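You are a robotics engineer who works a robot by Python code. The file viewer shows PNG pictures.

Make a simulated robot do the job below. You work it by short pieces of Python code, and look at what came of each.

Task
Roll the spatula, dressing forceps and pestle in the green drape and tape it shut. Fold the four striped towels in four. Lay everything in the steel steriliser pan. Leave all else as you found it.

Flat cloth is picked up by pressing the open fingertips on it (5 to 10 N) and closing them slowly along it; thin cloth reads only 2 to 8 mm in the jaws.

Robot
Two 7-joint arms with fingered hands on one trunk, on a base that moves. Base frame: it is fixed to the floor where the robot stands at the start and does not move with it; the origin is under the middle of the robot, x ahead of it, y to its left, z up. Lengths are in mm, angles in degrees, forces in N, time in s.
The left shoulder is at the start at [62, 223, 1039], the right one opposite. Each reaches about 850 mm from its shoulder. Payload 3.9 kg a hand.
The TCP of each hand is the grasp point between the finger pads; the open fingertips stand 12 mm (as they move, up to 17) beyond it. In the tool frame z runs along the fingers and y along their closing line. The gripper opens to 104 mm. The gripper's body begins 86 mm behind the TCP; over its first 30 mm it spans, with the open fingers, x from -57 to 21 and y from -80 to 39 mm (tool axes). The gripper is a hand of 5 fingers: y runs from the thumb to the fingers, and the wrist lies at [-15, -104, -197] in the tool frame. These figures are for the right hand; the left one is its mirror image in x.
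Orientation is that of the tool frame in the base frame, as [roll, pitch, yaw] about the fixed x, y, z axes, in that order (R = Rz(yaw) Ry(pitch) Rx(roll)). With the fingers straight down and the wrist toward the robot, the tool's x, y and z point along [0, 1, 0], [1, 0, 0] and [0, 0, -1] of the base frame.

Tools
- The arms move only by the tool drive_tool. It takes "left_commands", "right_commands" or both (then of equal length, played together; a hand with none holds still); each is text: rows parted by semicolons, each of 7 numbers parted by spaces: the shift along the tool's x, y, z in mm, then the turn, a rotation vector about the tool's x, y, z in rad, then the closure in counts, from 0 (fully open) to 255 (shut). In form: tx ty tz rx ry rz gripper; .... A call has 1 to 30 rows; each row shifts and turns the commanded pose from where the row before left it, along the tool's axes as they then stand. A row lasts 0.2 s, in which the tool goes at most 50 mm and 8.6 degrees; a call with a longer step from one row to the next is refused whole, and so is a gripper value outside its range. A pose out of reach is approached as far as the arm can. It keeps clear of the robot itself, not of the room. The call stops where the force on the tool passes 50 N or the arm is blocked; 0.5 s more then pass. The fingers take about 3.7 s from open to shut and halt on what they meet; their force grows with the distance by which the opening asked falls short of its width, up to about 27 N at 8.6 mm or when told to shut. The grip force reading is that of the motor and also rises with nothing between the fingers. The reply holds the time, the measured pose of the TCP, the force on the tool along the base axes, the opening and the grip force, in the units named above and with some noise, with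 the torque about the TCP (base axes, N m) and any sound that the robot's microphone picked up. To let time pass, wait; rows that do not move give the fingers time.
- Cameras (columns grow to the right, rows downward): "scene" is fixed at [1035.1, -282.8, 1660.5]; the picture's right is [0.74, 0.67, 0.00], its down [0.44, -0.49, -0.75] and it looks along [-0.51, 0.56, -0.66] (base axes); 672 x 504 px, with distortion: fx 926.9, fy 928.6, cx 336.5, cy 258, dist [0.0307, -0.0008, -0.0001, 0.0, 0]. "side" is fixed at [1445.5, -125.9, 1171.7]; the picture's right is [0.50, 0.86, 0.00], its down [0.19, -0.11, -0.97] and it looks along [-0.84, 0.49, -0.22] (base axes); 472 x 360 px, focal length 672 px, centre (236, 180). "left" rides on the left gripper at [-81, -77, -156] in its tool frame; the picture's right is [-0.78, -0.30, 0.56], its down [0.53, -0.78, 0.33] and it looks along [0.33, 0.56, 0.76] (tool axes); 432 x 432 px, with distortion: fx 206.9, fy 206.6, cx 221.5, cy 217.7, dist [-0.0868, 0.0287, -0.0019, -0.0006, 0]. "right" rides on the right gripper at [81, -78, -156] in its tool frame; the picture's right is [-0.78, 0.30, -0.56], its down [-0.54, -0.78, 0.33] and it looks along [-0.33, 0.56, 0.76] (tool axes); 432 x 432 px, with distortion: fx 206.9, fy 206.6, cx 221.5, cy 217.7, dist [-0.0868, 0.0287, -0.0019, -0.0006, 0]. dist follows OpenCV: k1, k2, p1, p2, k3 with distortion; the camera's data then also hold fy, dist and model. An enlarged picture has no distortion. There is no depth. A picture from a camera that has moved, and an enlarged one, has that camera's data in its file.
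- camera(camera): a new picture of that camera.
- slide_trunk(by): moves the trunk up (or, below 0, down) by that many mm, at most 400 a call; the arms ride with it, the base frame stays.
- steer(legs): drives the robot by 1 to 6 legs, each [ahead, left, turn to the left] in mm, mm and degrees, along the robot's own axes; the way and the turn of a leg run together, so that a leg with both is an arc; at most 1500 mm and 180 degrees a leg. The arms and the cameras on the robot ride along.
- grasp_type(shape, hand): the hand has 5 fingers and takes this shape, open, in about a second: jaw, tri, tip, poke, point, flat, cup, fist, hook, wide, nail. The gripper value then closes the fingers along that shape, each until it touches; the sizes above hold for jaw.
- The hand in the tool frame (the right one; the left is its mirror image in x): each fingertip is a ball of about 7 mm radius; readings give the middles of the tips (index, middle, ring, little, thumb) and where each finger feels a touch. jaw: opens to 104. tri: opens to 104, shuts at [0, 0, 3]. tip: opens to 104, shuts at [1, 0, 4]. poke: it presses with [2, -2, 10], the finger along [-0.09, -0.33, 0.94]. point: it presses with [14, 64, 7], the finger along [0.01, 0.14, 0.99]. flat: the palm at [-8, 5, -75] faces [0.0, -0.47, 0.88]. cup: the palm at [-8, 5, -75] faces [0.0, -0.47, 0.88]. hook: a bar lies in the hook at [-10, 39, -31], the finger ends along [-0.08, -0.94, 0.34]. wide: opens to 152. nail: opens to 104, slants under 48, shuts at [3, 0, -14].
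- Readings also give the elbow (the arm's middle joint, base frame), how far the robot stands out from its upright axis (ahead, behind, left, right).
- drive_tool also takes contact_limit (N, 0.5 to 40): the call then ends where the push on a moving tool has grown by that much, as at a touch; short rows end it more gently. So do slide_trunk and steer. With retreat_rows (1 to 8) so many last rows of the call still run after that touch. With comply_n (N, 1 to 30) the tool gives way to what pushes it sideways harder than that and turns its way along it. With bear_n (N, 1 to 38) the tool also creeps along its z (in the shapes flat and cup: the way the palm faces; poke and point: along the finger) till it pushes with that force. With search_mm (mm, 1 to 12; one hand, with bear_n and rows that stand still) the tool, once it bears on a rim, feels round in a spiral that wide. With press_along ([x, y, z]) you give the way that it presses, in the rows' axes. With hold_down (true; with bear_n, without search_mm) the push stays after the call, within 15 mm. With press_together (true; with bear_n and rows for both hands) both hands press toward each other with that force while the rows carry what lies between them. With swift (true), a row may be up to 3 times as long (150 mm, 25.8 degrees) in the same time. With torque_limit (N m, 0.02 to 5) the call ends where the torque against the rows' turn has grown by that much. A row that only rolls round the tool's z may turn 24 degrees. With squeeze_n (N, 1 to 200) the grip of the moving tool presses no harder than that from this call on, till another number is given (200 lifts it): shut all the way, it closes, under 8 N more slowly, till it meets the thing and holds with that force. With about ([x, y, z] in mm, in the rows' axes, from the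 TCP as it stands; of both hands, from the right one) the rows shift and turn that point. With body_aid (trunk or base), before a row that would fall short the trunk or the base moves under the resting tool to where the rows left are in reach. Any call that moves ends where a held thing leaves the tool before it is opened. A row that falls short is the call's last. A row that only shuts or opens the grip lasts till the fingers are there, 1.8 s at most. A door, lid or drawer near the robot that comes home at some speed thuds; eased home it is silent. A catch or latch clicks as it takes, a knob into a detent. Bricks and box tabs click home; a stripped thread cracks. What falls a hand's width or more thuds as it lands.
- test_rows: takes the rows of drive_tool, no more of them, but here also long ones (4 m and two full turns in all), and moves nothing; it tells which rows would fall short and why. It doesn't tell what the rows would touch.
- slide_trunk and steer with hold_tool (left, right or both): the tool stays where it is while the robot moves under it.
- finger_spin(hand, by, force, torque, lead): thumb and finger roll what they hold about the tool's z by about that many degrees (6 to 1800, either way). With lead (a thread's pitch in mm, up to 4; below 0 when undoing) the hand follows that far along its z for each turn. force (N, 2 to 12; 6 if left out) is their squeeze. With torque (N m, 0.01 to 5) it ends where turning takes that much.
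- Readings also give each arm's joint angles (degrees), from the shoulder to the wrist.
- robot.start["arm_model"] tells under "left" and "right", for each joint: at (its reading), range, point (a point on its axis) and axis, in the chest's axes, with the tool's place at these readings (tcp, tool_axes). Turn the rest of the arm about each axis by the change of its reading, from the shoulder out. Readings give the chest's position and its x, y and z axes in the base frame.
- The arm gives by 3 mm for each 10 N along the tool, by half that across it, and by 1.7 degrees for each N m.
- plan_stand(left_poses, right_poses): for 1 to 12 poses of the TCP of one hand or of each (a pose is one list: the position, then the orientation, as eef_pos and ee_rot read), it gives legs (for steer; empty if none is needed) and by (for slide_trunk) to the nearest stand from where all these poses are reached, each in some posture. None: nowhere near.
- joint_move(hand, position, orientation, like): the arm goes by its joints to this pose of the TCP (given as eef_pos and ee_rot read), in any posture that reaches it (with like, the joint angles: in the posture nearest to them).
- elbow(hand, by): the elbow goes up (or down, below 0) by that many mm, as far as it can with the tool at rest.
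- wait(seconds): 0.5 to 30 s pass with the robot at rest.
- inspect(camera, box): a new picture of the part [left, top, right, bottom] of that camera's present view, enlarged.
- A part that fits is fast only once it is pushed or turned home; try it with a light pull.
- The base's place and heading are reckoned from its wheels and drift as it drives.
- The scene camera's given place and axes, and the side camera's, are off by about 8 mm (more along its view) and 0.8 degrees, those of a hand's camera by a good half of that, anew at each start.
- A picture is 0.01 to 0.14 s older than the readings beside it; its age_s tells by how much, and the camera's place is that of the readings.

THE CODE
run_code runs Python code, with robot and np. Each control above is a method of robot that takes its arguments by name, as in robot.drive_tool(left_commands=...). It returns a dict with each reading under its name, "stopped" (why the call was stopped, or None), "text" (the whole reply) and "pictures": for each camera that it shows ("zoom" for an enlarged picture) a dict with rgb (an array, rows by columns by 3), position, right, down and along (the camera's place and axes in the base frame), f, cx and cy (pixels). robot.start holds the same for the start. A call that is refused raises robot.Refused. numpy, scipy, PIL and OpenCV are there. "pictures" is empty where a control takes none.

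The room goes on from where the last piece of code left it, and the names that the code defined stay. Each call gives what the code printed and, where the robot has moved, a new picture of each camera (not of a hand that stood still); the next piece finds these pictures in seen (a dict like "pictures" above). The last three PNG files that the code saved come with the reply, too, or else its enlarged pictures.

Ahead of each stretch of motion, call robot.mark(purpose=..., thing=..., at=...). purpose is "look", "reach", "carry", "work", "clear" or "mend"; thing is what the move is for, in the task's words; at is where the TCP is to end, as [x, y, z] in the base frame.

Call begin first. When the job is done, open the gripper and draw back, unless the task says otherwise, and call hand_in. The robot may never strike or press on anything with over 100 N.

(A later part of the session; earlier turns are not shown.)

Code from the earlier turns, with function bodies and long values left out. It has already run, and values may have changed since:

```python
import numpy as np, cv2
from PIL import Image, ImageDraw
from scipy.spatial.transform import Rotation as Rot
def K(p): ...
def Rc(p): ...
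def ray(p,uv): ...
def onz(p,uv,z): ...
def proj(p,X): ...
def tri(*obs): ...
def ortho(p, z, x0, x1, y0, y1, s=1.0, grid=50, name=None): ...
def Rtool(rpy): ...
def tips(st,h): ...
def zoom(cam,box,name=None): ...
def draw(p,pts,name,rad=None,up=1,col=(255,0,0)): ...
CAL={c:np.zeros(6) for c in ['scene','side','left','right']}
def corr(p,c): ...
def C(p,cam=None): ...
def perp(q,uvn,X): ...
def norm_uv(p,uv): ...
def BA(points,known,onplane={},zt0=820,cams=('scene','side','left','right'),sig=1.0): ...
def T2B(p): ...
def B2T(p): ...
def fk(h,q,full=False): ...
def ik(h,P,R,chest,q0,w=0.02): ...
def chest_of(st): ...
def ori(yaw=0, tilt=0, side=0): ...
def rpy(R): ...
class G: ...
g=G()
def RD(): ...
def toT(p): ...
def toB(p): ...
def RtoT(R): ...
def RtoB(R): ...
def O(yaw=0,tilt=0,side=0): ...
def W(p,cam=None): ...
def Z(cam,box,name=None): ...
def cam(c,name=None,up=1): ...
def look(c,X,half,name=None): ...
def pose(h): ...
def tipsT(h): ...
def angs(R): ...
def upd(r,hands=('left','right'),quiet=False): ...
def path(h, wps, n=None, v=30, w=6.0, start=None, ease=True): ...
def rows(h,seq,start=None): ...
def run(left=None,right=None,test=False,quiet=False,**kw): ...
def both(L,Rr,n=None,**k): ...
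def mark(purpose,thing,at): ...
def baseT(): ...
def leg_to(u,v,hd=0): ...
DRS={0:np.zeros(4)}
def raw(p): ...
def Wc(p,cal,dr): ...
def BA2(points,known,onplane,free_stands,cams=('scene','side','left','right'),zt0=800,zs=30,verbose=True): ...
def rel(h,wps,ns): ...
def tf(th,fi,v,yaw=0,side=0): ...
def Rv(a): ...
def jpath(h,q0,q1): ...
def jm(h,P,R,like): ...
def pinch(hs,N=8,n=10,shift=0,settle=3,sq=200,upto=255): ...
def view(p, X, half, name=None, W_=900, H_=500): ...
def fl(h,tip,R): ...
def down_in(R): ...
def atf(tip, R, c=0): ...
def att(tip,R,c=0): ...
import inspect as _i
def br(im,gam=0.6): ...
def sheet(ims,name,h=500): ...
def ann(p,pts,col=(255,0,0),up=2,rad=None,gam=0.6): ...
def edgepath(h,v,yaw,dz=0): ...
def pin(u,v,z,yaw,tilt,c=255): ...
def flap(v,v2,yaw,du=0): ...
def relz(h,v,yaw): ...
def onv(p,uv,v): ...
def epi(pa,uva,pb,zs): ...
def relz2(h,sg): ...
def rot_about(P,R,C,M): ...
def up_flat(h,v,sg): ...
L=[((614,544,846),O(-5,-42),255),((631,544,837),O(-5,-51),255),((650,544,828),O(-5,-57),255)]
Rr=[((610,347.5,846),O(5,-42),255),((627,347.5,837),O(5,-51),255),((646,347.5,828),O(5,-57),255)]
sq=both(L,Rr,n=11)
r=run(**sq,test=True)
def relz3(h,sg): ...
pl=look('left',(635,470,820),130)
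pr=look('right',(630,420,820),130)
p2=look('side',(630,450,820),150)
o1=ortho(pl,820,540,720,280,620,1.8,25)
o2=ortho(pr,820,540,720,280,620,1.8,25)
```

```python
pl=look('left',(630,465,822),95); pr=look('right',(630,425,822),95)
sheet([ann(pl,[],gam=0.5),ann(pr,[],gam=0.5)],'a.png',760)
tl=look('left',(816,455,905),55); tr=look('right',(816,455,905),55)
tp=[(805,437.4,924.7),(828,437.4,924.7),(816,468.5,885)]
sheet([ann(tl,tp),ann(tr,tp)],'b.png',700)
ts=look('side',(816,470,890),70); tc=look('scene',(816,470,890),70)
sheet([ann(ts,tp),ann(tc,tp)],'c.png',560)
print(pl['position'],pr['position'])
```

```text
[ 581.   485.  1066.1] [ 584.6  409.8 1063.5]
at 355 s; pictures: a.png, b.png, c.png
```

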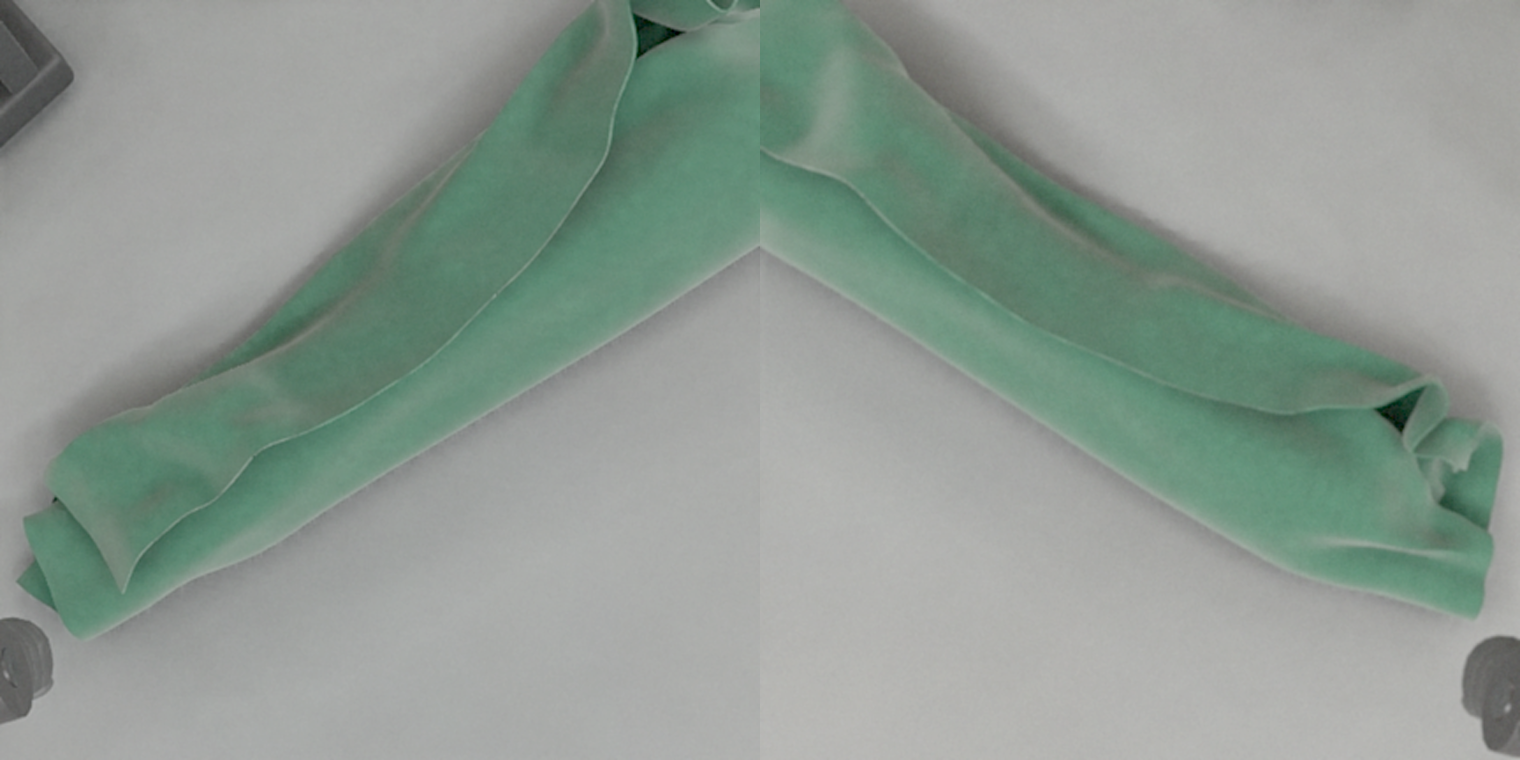

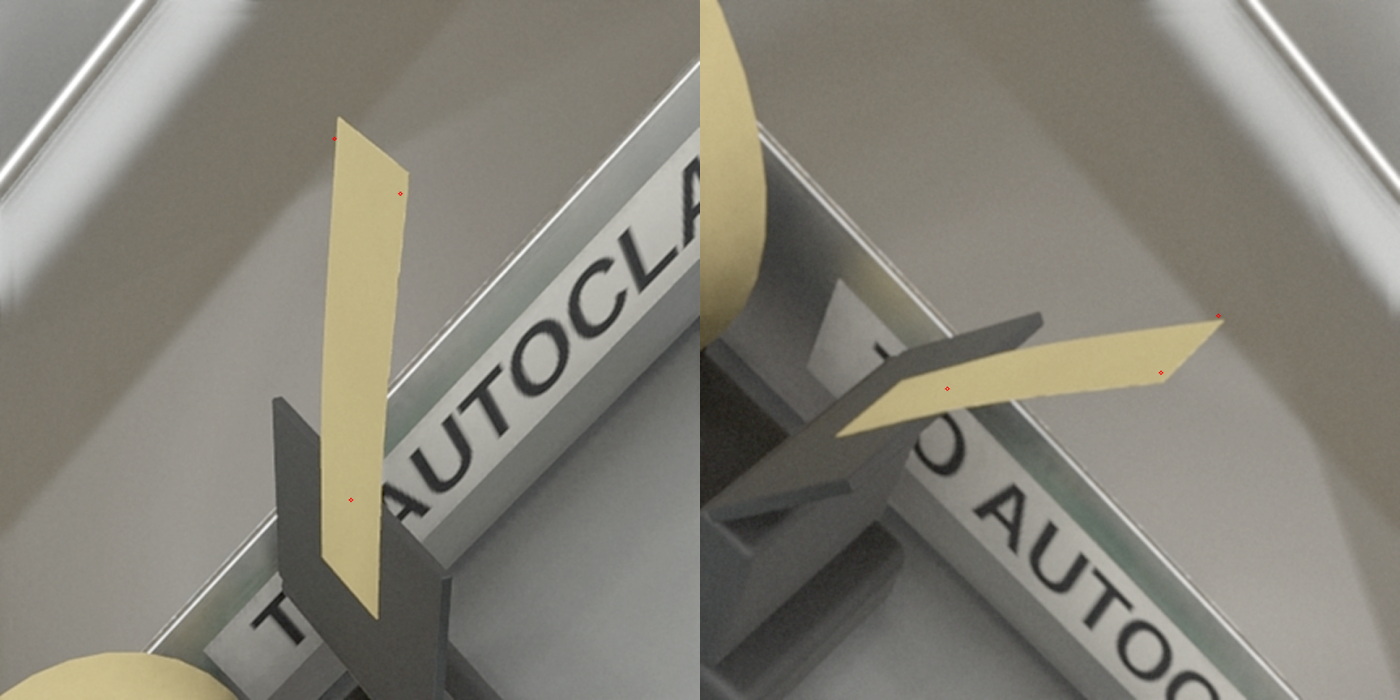

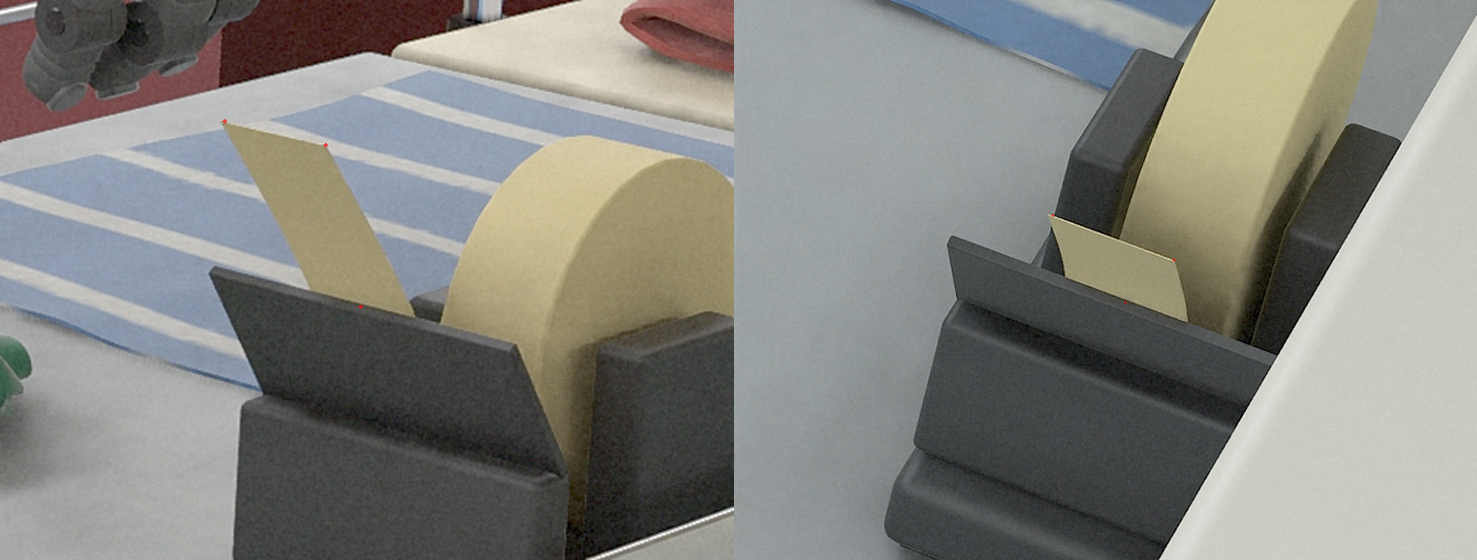

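```python
k=432/700
def U(x,y,k=k): return (np.array([x,y])+.5)*k-.5
for nm,a,b in [('tip far',(339,117),(523,321)),('tip near',(408,173),(464,381)),('root far',(322,557),(201,380)),('root near',(377,619),(137,436)),('plate far',(277,398),(341,313)),('plate near',(446,578),(150,483))]:
    print(nm,tri((tl,U(*a)),(tr,U(*b))))
ks=472/734; kc=672/743
print('tip near',tri((ts,U(224,122,ks)),(tc,U(1049-734,215,kc)),(tl,U(408,173)),(tr,U(464,381))))
print('tip far',tri((ts,U(326,146,ks)),(tc,U(1175-734,260,kc)),(tl,U(339,117)),(tr,U(523,321))))
k2=432/760
print('seam bump',tri((pl,U(252,457,k2)),(pr,U(850-760,185,k2))))
print('seam bend',tri((pl,U(607,155,k2)),(pr,U(1290-760,412,k2))))
print('ridge',tri((pl,U(640,58,k2)),(pr,U(1378-760,408,k2))))
# seam by curve matching
Lc=np.array([(252,457),(300,434),(350,408),(400,377),(450,340),(500,292),(550,240),(585,192),(607,155)])
Rcv=np.array([(850,185),(900,233),(950,275),(1000,308),(1050,338),(1100,360),(1150,378),(1200,397),(1250,410),(1290,412)])-[760,0]
Rd=np.array([np.interp(np.linspace(0,len(Rcv)-1,200),np.arange(len(Rcv)),Rcv[:,i]) for i in (0,1)]).T
for a in Lc:
    c=[tri((pl,U(*a,k2)),(pr,U(*b,k2))) for b in Rd[::2]]
    print(a,[np.round(onz(pl,U(*a,k2),z)).tolist() for z in (825,835)])
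p2=look('side',(630,450,820),100)
pts=[onz(pl,U(*a,k2),z) for a in Lc for z in (820,830,840)]
Image.fromarray(ann(p2,pts,up=2.2)).save('b.png')
sheet([ann(pr,[onz(pl,U(*a,k2),z) for a in Lc for z in (820,830,840)],gam=0.5)],'a.png',860)
```

```text
tip far (array([824.5, 435.8, 927.5]), array([0.7, 0.7]))
tip near (array([801.2, 435.8, 927.4]), array([0.7, 0.7]))
root far (array([824.2, 478.6, 873.4]), array([0.7, 0.7]))
root near (array([801.4, 478.3, 872.8]), array([0.6, 0.6]))
plate far (array([845.5, 466.4, 889.8]), array([0.4, 0.4]))
plate near (array([777.6, 466. , 888.9]), array([0.8, 0.8]))
tip near (array([805.1, 435.9, 925.1]), array([0.8, 0.6, 1.1, 0.9]))
tip far (array([828.7, 435.9, 925.2]), array([0.6, 0.6, 1.1, 0.9]))
seam bump (array([625.8, 499.7, 835.7]), array([0.6, 0.6]))
seam bend (array([638.4, 392.2, 833.6]), array([0.1, 0.1]))
ridge (array([652.1, 373.5, 836.8]), array([0.2, 0.2]))
[252 457] [[629.0, 500.0, 825.0], [627.0, 500.0, 835.0]]
[300 434] [[626.0, 487.0, 825.0], [625.0, 487.0, 835.0]]
[350 408] [[625.0, 472.0, 825.0], [623.0, 473.0, 835.0]]
[400 377] [[624.0, 458.0, 825.0], [622.0, 459.0, 835.0]]
[450 340] [[625.0, 443.0, 825.0], [623.0, 445.0, 835.0]]
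[500 292] [[628.0, 427.0, 825.0], [626.0, 430.0, 835.0]]
[550 240] [[632.0, 411.0, 825.0], [629.0, 414.0, 835.0]]
[585 192] [[636.0, 398.0, 825.0], [634.0, 402.0, 835.0]]
[607 155] [[641.0, 389.0, 825.0], [638.0, 393.0, 835.0]]
at 355 s; pictures: b.png, a.png
```

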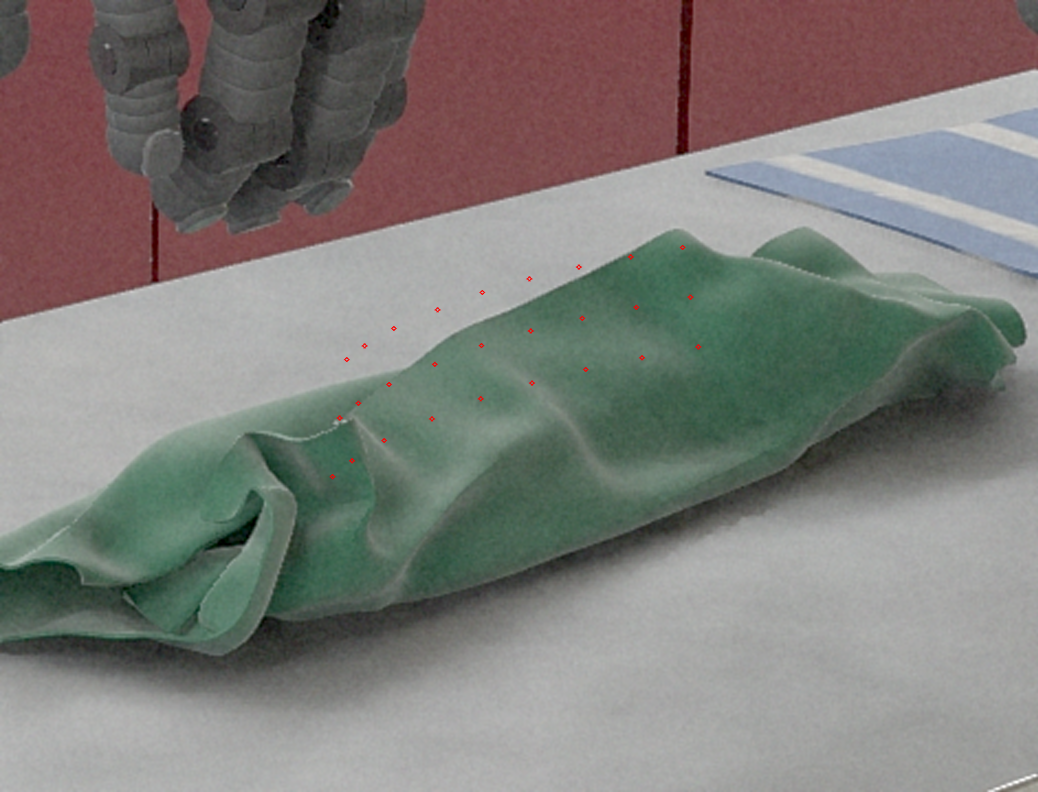

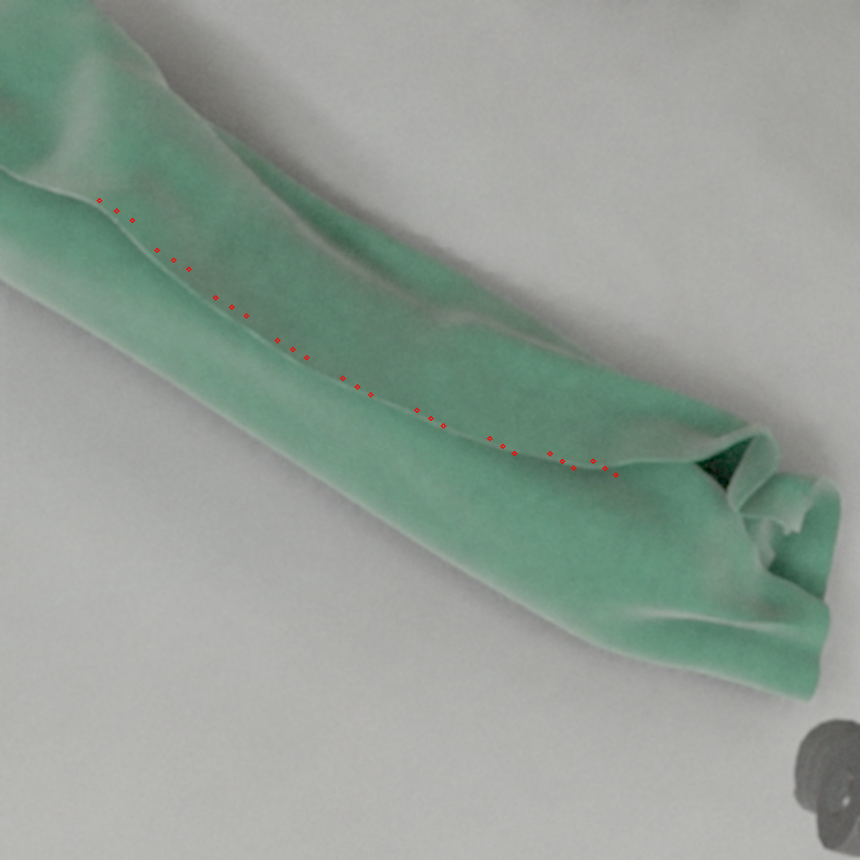

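```python
mark('reach','tape',(816,425,940))
r=upd(robot.steer(legs=[leg_to(192,443,0)],hold_tool='left'))
print(baseT())
upd(robot.grasp_type(shape='tip',hand='right'),quiet=True); g.grip['right']=0
print(g.st['right_fingertips'],g.st['right_opening'])
dS=np.array([0,0.62,-0.785]); RT_=O(90,38.5)
print(RT_[:,2],RT_[:,1])
TIP=np.array([816.5,436,925.])
Ppre=TIP-dS*28-RT_@np.array([1,0,4])
s=path('right',[((770,365,950),O(55,20),120),(Ppre,RT_,170)],w=7)
run(right=s,test=True)
```

```text
t 356.9 stopped: None
  left [644.3 554.6 903. ] ang [-5.1 -8.1 -0.4] F [0.4 0.  0.3] open 59.1 ff 0.0 q [104, 42, -78, 124, 72, -93, 75]
  right [717.  336.2 903.5] ang [ 5.2 -8.   0.2] F [ 0.4 -0.5  0.2] open 58.2 ff 0.1 q [103, 37, -79, 108, 70, -88, 64]
(array([194.3, 443.3]), np.float64(0.19830445356514564))
[[-0.2, 58.3, 1.9], [-8.8, -3.4, -45.0], [-25.1, -7.2, -53.0], [-35.6, -8.0, -56.8], [0.3, -59.0, 1.6]] 90.2
[ 0.   0.6 -0.8] [0.  0.8 0.6]
18 rows: every row is in reach
right fingertips at the last pose, as now bent (base frame): [[727.0, 583.0, 985.0], [748.0, 507.0, 984.0], [765.0, 503.0, 989.0], [777.0, 500.0, 991.0], [742.0, 492.0, 913.0]]
at 358 s; pictures: scene, right, side
```

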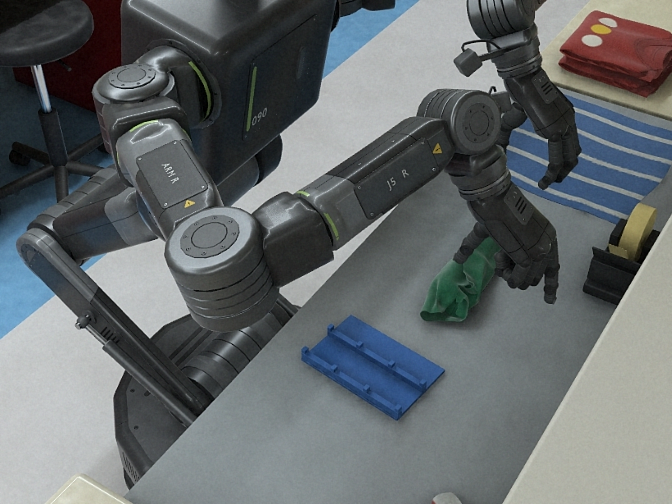

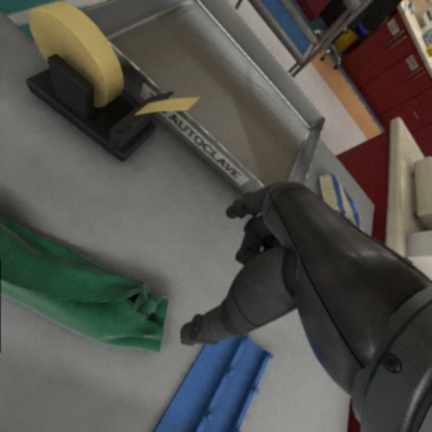

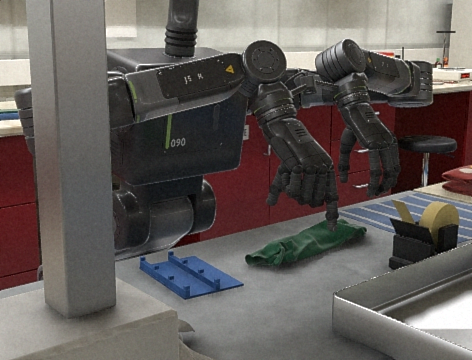

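```python
g.stand=3; DRS[3]=g.DR.copy()
pan0=look('right',(1000,420,830),260)
run(right=s)
print(g.st['right_fingertips']); print(tipsT('right'))
tr=look('right',(816,440,920),55); tl=look('left',(816,440,920),70); ts=look('side',(816,440,920),70); tc=look('scene',(816,430,930),70)
tp=[(805,436,925),(828.5,436,925),(805,478.5,871.5),(828.5,478.5,871.5)]
T=tipsT('right')[[0,4]]
def ann2(p,pts,T):
    im=ann(p,pts); 
    for X in T:
        d=(np.array(X)-p['position'])@p['along']; uv=(proj(p,X)+.5)*2-.5
        cv2.circle(im,(int(uv[0]),int(uv[1])),int(7.3*p['f']/d*2),(0,255,255),1,cv2.LINE_AA)
    return im
sheet([ann2(tr,tp,T),ann2(tl,tp,T)],'a.png',700)
sheet([ann2(ts,tp,T),ann2(tc,tp,T)],'b.png',560)
```

```text
t 364.4 stopped: None
  right [817.5 416.4 950.9] ang [90.1 38.5 -0.4] F [0.2 0.6 1.7] open 35.6 ff 0.0 q [84, 23, -50, 58, 126, -72, -66]
   right joints allow a turn about the tool's z of [210.0, -30.0]
[[0.1, 25.5, 4.5], [-9.2, -3.0, -47.4], [-24.6, -7.2, -56.0], [-38.1, -6.7, -61.8], [-0.1, -25.4, 2.8]]
[[817.3 439.2 963.3]
 [826.4 384.6 986.2]
 [841.8 375.9 990.4]
 [855.2 372.7 995.3]
 [817.6 398.3 932.9]]
at 364 s; pictures: scene, right, side, a.png, b.png
```

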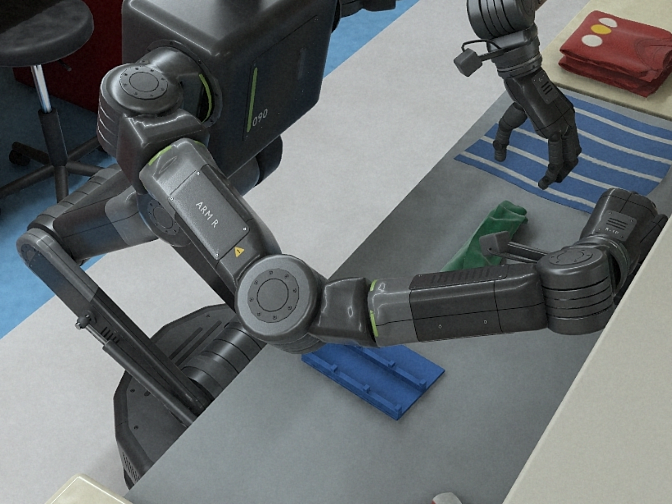

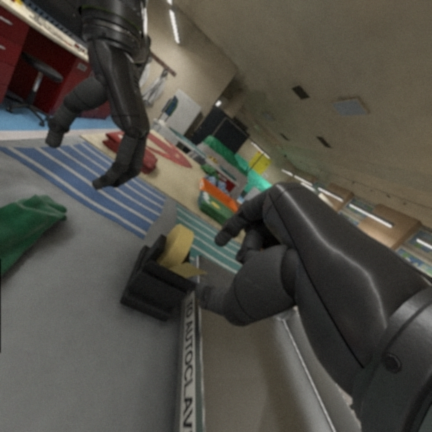

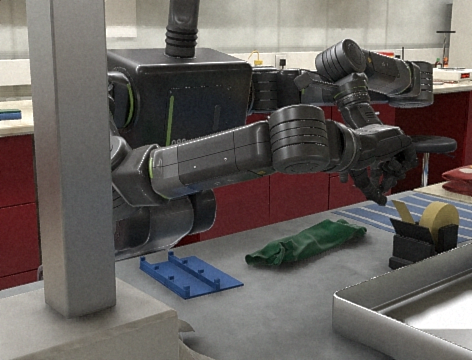

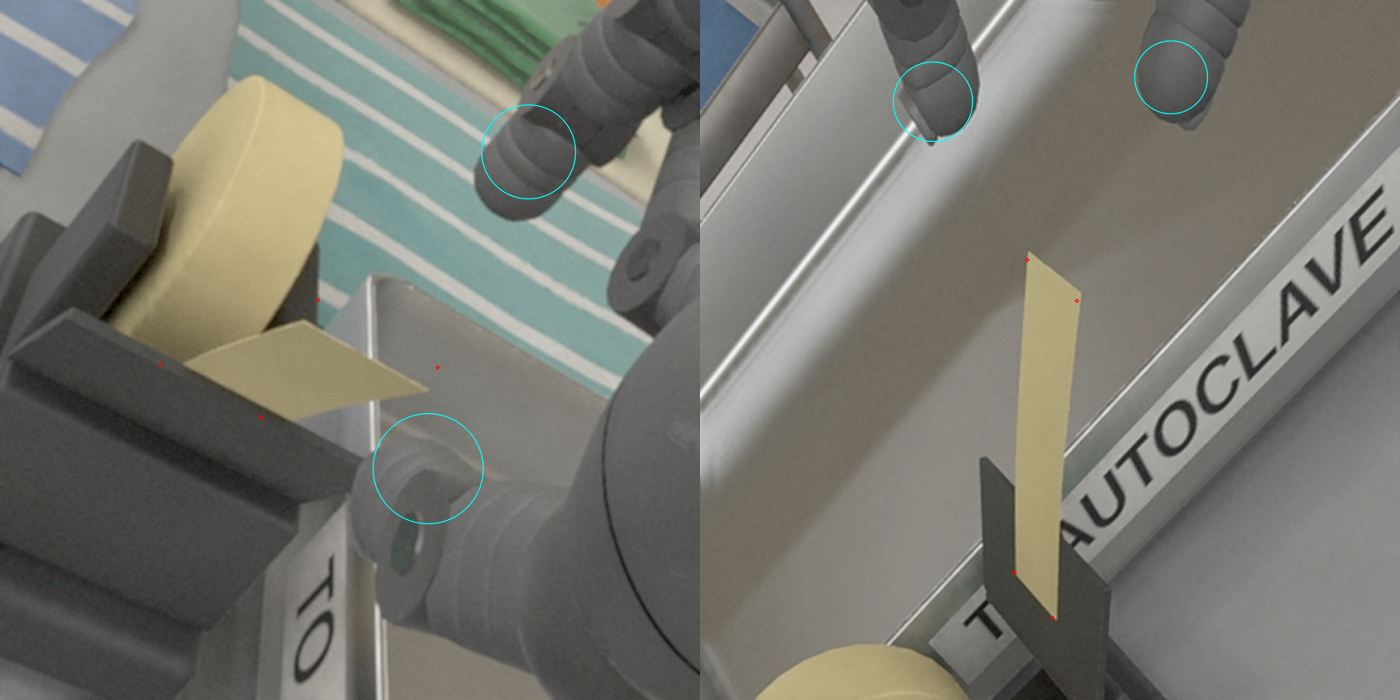

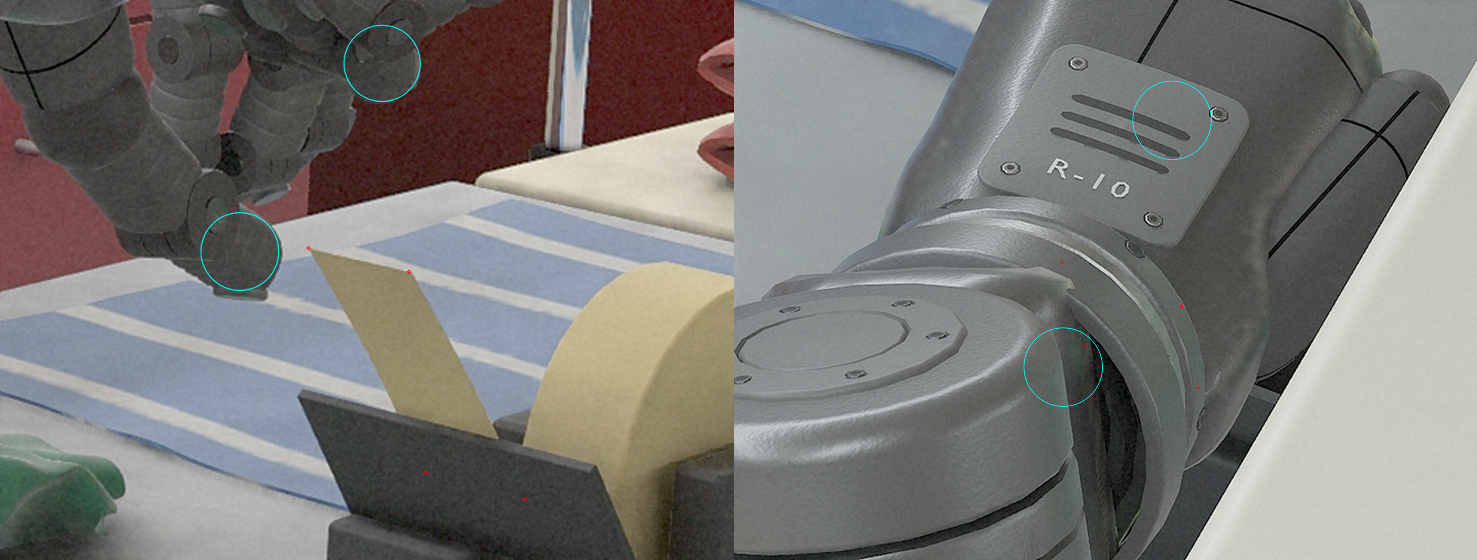

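```python
Pg=TIP+dS*10-RT_@np.array([0,0,4])
mark('reach','tape',Pg)
s=rel('right',[[(Pg,RT_,205)],(Pg,RT_,255),(Pg,RT_,255)],[7,5,3])
run(right=s,squeeze_n=9)
print(g.st['right_fingertips']); print(tipsT('right'))
tr=look('right',(816,445,915),45); tl=look('left',(816,445,915),55); ts=look('side',(816,445,915),60)
sheet([ann(tr,[]),ann(tl,[]),ann(ts,[])],'a.png',520)
```

```text
t 369.9 stopped: None
  right [817.5 439.2 919.8] ang [89.5 38.6  0.5] F [0.4 0.4 1.8] open 0.0 ff 9.1 q [81, 20, -52, 56, 126, -70, -69]
   left_mean force [0.12, -0.01, 0.37]
   right_mean force [0.22, 0.56, 1.84]
   right joints allow a turn about the tool's z of [210.0, -30.0]
[[1.5, 5.9, 4.8], [-8.7, -2.4, -57.8], [-25.0, -6.1, -65.1], [-37.6, -5.7, -69.6], [-0.5, -6.8, 3.4]]
[[816.  446.8 919.7]
 [826.3 401.3 963.4]
 [842.6 393.8 966.7]
 [855.2 391.2 970.4]
 [817.9 436.  912.9]]
at 370 s; pictures: scene, right, side, a.png
```

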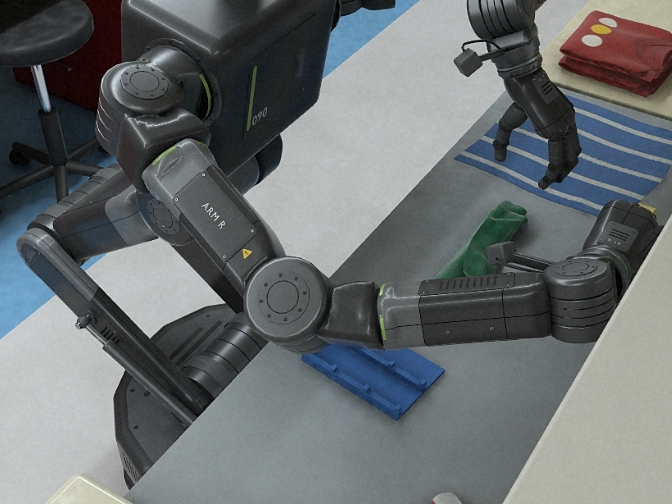

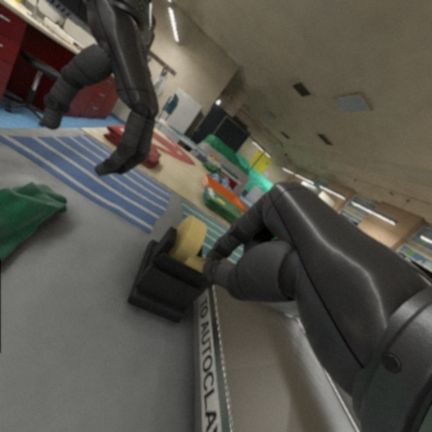

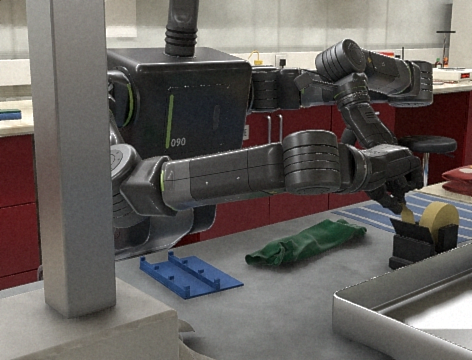

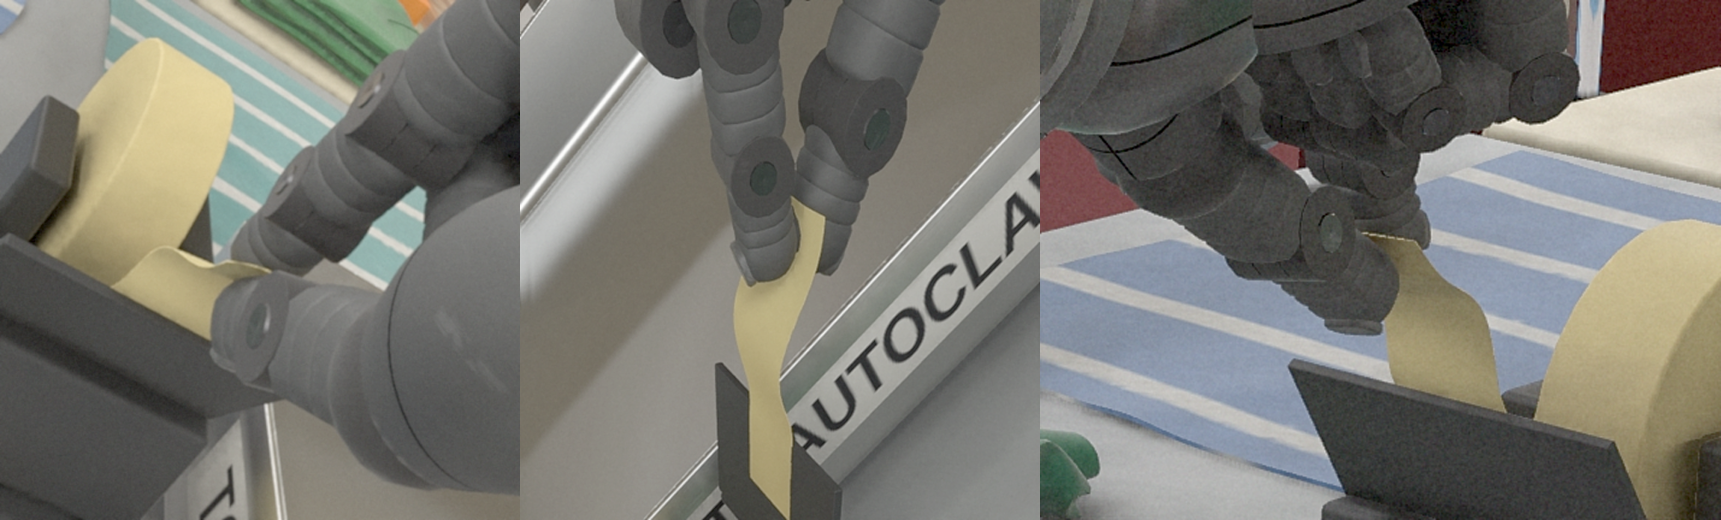

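```python
P,R=pose('right')
mark('work','tape',P+[0,30,55])
s=path('right',[(P+[0,12,10],R,255),(P+[0,26,22],R,255),(P+[0,32,55],R,255)],n=14)
run(right=s,contact_limit=9)
print(g.st['right_fingertips']); print(tipsT('right'))
P,R=pose('right'); X=P+R[:,2]*30
tr=look('right',X,55); tl=look('left',X,65); ts=look('side',X,70)
sheet([ann(tr,[]),ann(tl,[]),ann(ts,[])],'a.png',520)
```

```text
t 373.5 stopped: None
  right [817.6 471.5 974.3] ang [89.5 38.6  0.5] F [0.3 0.7 1.5] open 0.0 ff 8.6 q [88, 17, -53, 56, 125, -68, -63]
   right joints allow a turn about the tool's z of [190.0, -30.0]
[[1.5, 5.9, 4.8], [-9.6, -2.4, -58.8], [-25.0, -4.7, -65.2], [-37.0, -4.5, -71.0], [-0.5, -6.8, 3.4]]
[[ 816.1  479.1  974.2]
 [ 827.3  432.9 1018.7]
 [ 842.7  427.1 1022.1]
 [ 854.8  423.6 1026.7]
 [ 818.   468.3  967.4]]
at 373 s; pictures: scene, right, side, a.png
```

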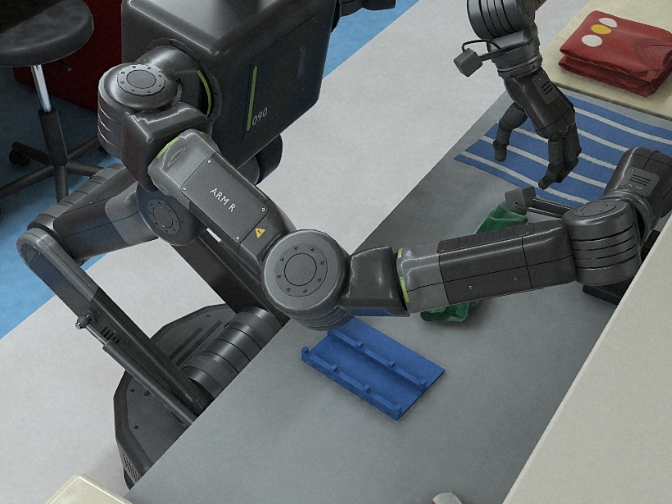

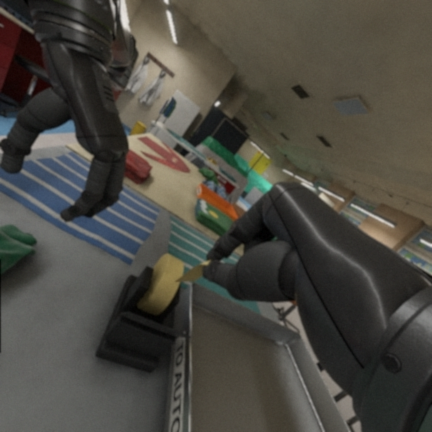

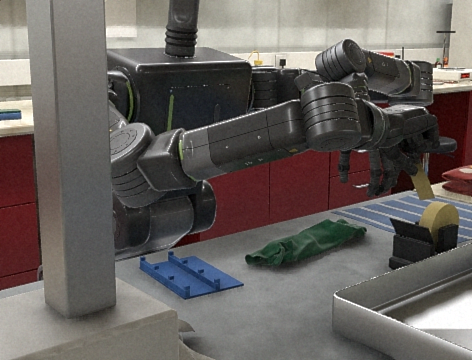

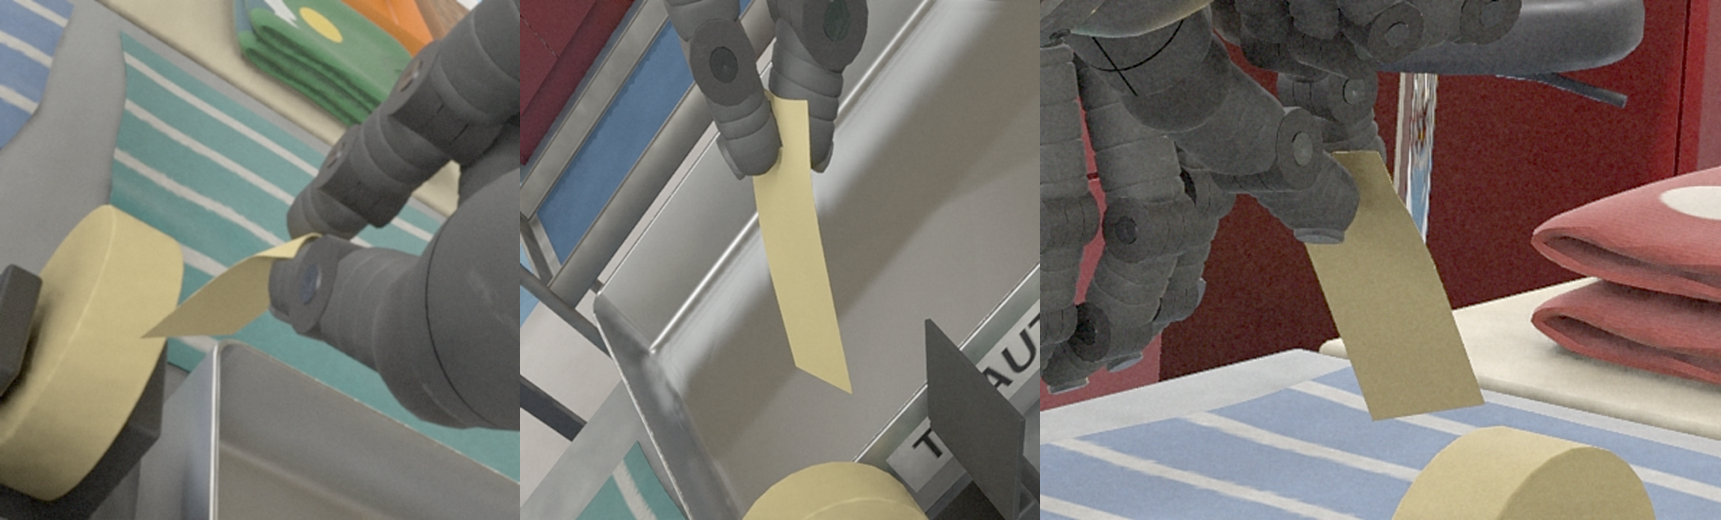

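```python
k=432/520; ks=472/682
P,R=pose('right')
C={}
for nm,obs in [('free near',[(tr,U(140,336,k)),(tl,U(851-520,393,k)),(ts,U(1372-1040,420,ks))]),('free far',[(tr,U(234,333,k)),(tl,U(797-520,365,k)),(ts,U(1484-1040,404,ks))])]:
    X,e=tri(*obs); C[nm]=R.T@(X-P); print(nm,X,e,'tool',C[nm])
X,e=tri((tl,U(807-520,101,k)),(tr,U(316,234,k))); print('held near',X,e,R.T@(X-P))
X,e=tri((tl,U(807-520,101,k)),(ts,U(1334-1040,153,ks))); print('held near',X,e,R.T@(X-P))
```

```text
free near [811.6 499.2 913.5] [2.4 1.5 1. ] tool [  5.6 -16.3  64.8]
free far [833.3 507.1 920. ] [2.1 1.2 0.9] tool [-16.   -6.   64.6]
held near [810.2 462.6 973.9] [0.9 0.9] [ 7.3 -7.3 -5.3]
held near [820.1 463.7 973.6] [4.8 4.8] [-2.6 -6.5 -4.4]
at 373 s; pictures: none, as the robot has not moved
```

```python
upd(robot.grasp_type(shape='poke',hand='left'),quiet=True); g.grip['left']=0
print(g.st['left_fingertips'])
Rz=lambda a: Rot.from_euler('z',a,degrees=True).as_matrix()
RA=O(8,66)@Rz(14); FE=np.array([-5.2,-11,64.7])
PA=np.array([655,439,819.])-RA@FE; print('PA',PA,'pinch',PA+RA@[0,0,4.5],'corners',[PA+RA@c for c in C.values()])
print('wrist',PA+RA@[-15,-104,-197],'cam',PA+RA@[81,-78,-156])
RP=O(-80,35); PK=np.array([-2,-2,10.])
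def pk(X,R=None):
    R=RP if R is None else R
    return (np.array(X,float)-R@PK,R,0)
Rr=[((740,450,965),O(60,45),255),((640,436,915),O(20,60)@Rz(10),255),(PA+[0,0,22],RA,255)]
L=[((648,560,915),O(-45,15),0),pk((642,490,880))]
sq=both(L,Rr,w=6)
r=run(**sq,test=True)
if 'every row is in reach' in r['text']:
    mark('carry','tape',PA)
    run(**sq)
    X=np.array([635,438,835])
    tr=look('right',X,60); tl=look('left',X,65); ts=look('side',X,70); tc=look('scene',X,70)
    sheet([ann(tr,[]),ann(tl,[])],'a.png',700); sheet([ann(ts,[]),ann(tc,[])],'b.png',560)
```

```text
[[-2.0, 6.5, 5.1], [8.7, -3.9, -41.5], [25.2, -7.0, -48.6], [37.9, -9.0, -56.8], [-9.8, 1.2, -39.0]]
PA [600.9 433.8 856.2] pinch [605.  434.4 854.4] corners [array([652.4, 450.6, 816.6]), array([657.4, 427.5, 821.1])]
wrist [379.1 413.3 840.8] cam [423.7 507.3 868.4]
20 rows: every row is in reach
left fingertips at the last pose, as now bent (base frame): [[550.0, 579.0, 889.0], [549.0, 616.0, 922.0], [562.0, 627.0, 926.0], [572.0, 637.0, 931.0], [533.0, 604.0, 922.0]]
right fingertips at the last pose, as now bent (base frame): [[524.0, 522.0, 882.0], [467.0, 495.0, 897.0], [464.0, 478.0, 895.0], [461.0, 465.0, 894.0], [518.0, 521.0, 870.0]]
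t 378.0 stopped: stopped in row 12 (right hand): the arm was blocked (forearm on something outside); the commanded pose is now the measured one
  left [647.8 561.6 914.8] ang [-43.8  14.4  -0.5] F [0.1 0.2 0.3] open 0.0 ff 0.1 q [93, 62, -72, 131, 71, -55, 32]
  right [701.8 443.  955.7] ang [41.3 51.4  2.7] F [0.7 1.4 1.6] open 0.0 ff 9.2 q [56, 39, -47, 130, 20, -41, 43]
   left joints allow a turn about the tool's z of [210.0, -130.0]
   right joints allow a turn about the tool's z of [90.0, -30.0]
   the right forearm leant on something, up to 33 N 
   stops so far 1
   stopped in row 12 (right hand) the arm was blocked (forearm on something outside); the commanded pose is now the measured one
Traceback (most recent call last):
  File "code129", line 19, in <module>
    tr=look('right',X,60); tl=look('left',X,65); ts=look('side',X,70); tc=look('scene',X,70)
TypeError: 'dict' object is not callable
at 378 s; pictures: scene, right, left, side
```

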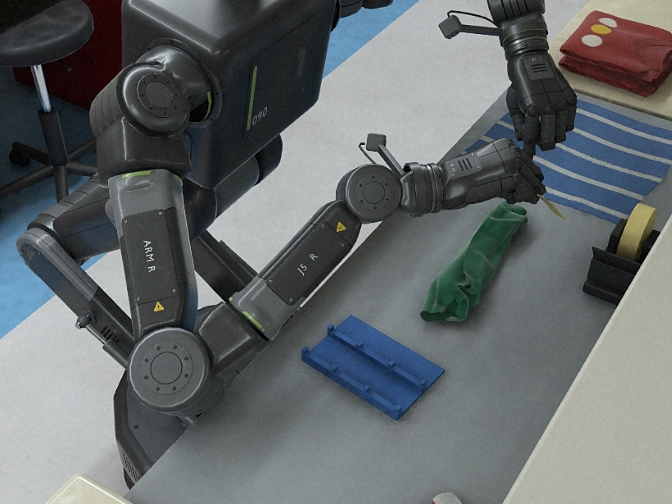

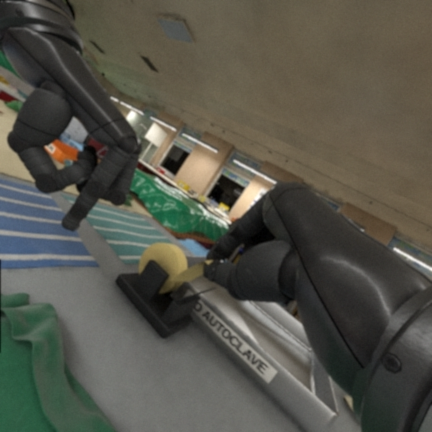

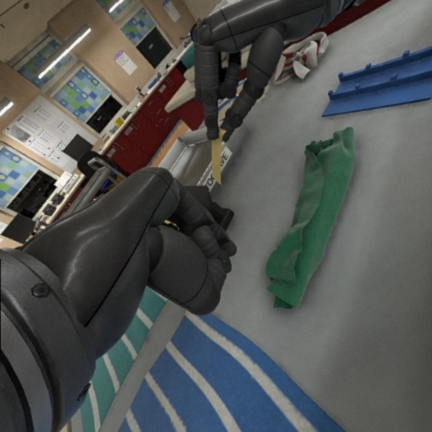

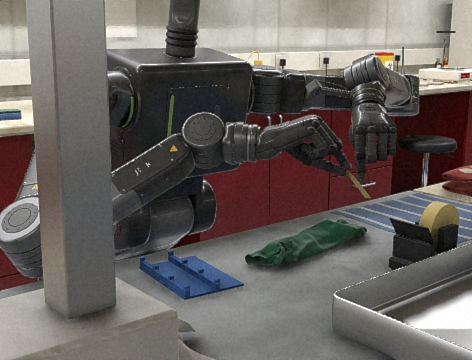

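```python
TC=C
def C(p,cam=None):
    if p.get('corr'): return p
    q=corr(p,CAL[cam or p['cam']]); q['corr']=True; return q
print(g.last['text'])
for h in ('left','right'): print(h,toT(g.st[h+'_elbow']))
print(toT(g.st['chest position']))
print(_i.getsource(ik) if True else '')
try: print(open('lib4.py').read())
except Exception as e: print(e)
p1=look('scene',(480,120,830),220,'a.png')
```

```text
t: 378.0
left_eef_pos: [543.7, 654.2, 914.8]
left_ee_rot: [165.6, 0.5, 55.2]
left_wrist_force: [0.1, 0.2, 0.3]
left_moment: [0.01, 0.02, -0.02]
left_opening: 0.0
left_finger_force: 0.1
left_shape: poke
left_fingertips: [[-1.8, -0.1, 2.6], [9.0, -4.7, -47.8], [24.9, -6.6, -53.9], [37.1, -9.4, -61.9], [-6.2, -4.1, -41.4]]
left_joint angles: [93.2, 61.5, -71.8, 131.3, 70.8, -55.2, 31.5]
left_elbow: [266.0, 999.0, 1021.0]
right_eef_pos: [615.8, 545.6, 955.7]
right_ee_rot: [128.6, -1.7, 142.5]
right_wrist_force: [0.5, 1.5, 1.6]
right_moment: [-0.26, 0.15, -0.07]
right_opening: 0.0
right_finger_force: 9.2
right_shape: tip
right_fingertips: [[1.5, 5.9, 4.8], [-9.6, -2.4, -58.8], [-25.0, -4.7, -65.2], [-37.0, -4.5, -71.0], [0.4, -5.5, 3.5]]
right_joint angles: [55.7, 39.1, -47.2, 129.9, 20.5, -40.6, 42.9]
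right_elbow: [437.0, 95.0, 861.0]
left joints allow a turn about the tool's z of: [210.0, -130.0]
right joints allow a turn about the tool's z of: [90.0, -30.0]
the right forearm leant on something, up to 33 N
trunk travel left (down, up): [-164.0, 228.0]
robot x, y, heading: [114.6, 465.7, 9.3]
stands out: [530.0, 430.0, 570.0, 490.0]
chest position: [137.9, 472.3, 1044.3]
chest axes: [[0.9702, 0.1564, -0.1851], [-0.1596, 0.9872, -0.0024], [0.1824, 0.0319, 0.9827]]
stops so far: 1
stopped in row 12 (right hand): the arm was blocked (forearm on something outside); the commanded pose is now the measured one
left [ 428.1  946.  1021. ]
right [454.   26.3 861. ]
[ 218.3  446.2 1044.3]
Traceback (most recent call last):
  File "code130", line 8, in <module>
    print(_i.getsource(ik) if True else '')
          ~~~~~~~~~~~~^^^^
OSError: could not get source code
at 378 s; pictures: none, as the robot has not moved
```

```python
mark('mend','tape',(612,443,956))
r=upd(robot.steer(legs=[leg_to(104,443,0)],hold_tool='left'))
print(baseT())
for h in ('left','right'): print(h,toT(g.st[h+'_elbow']))
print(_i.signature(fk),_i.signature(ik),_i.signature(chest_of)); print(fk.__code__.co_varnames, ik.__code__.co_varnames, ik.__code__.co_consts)
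am=robot.start['arm_model']['right']
for k_,v_ in am.items(): print(k_,v_)
o=fk('right',np.array(g.st['right_joint angles']),chest_of(g.st)); print(o)
```

```text
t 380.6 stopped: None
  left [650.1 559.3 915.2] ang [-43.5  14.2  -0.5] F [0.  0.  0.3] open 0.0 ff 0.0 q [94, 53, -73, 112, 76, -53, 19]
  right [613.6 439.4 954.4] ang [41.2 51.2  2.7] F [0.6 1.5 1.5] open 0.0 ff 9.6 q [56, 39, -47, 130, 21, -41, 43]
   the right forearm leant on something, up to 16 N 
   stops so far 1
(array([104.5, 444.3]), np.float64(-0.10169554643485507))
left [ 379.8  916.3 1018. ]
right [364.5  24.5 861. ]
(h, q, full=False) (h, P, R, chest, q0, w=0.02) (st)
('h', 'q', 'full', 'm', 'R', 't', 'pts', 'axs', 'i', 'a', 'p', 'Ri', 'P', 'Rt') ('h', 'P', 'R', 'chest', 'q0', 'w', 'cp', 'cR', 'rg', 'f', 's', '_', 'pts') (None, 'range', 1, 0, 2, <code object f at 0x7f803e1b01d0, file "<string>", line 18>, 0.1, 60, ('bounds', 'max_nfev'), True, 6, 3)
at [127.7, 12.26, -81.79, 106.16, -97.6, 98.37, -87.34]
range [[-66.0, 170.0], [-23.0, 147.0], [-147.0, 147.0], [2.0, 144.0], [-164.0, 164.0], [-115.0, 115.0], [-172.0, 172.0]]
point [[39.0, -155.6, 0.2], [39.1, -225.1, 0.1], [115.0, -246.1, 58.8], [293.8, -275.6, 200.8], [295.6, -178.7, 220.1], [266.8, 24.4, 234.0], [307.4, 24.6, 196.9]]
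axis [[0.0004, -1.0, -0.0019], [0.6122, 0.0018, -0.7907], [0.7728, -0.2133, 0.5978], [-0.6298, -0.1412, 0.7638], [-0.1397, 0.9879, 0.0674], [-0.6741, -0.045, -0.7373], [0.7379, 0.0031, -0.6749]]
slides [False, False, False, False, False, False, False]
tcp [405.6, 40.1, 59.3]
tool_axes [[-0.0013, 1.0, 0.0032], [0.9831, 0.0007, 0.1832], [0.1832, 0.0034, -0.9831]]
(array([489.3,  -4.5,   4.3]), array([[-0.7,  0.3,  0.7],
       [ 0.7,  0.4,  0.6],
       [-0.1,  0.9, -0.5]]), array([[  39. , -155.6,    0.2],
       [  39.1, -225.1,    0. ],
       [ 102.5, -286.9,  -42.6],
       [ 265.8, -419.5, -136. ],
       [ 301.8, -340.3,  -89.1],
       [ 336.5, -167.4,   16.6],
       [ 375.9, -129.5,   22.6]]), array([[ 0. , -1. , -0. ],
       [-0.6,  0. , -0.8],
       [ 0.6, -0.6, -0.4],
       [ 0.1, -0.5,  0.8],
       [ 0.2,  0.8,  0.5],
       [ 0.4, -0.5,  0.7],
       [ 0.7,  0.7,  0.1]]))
at 381 s; pictures: scene, right, side
```

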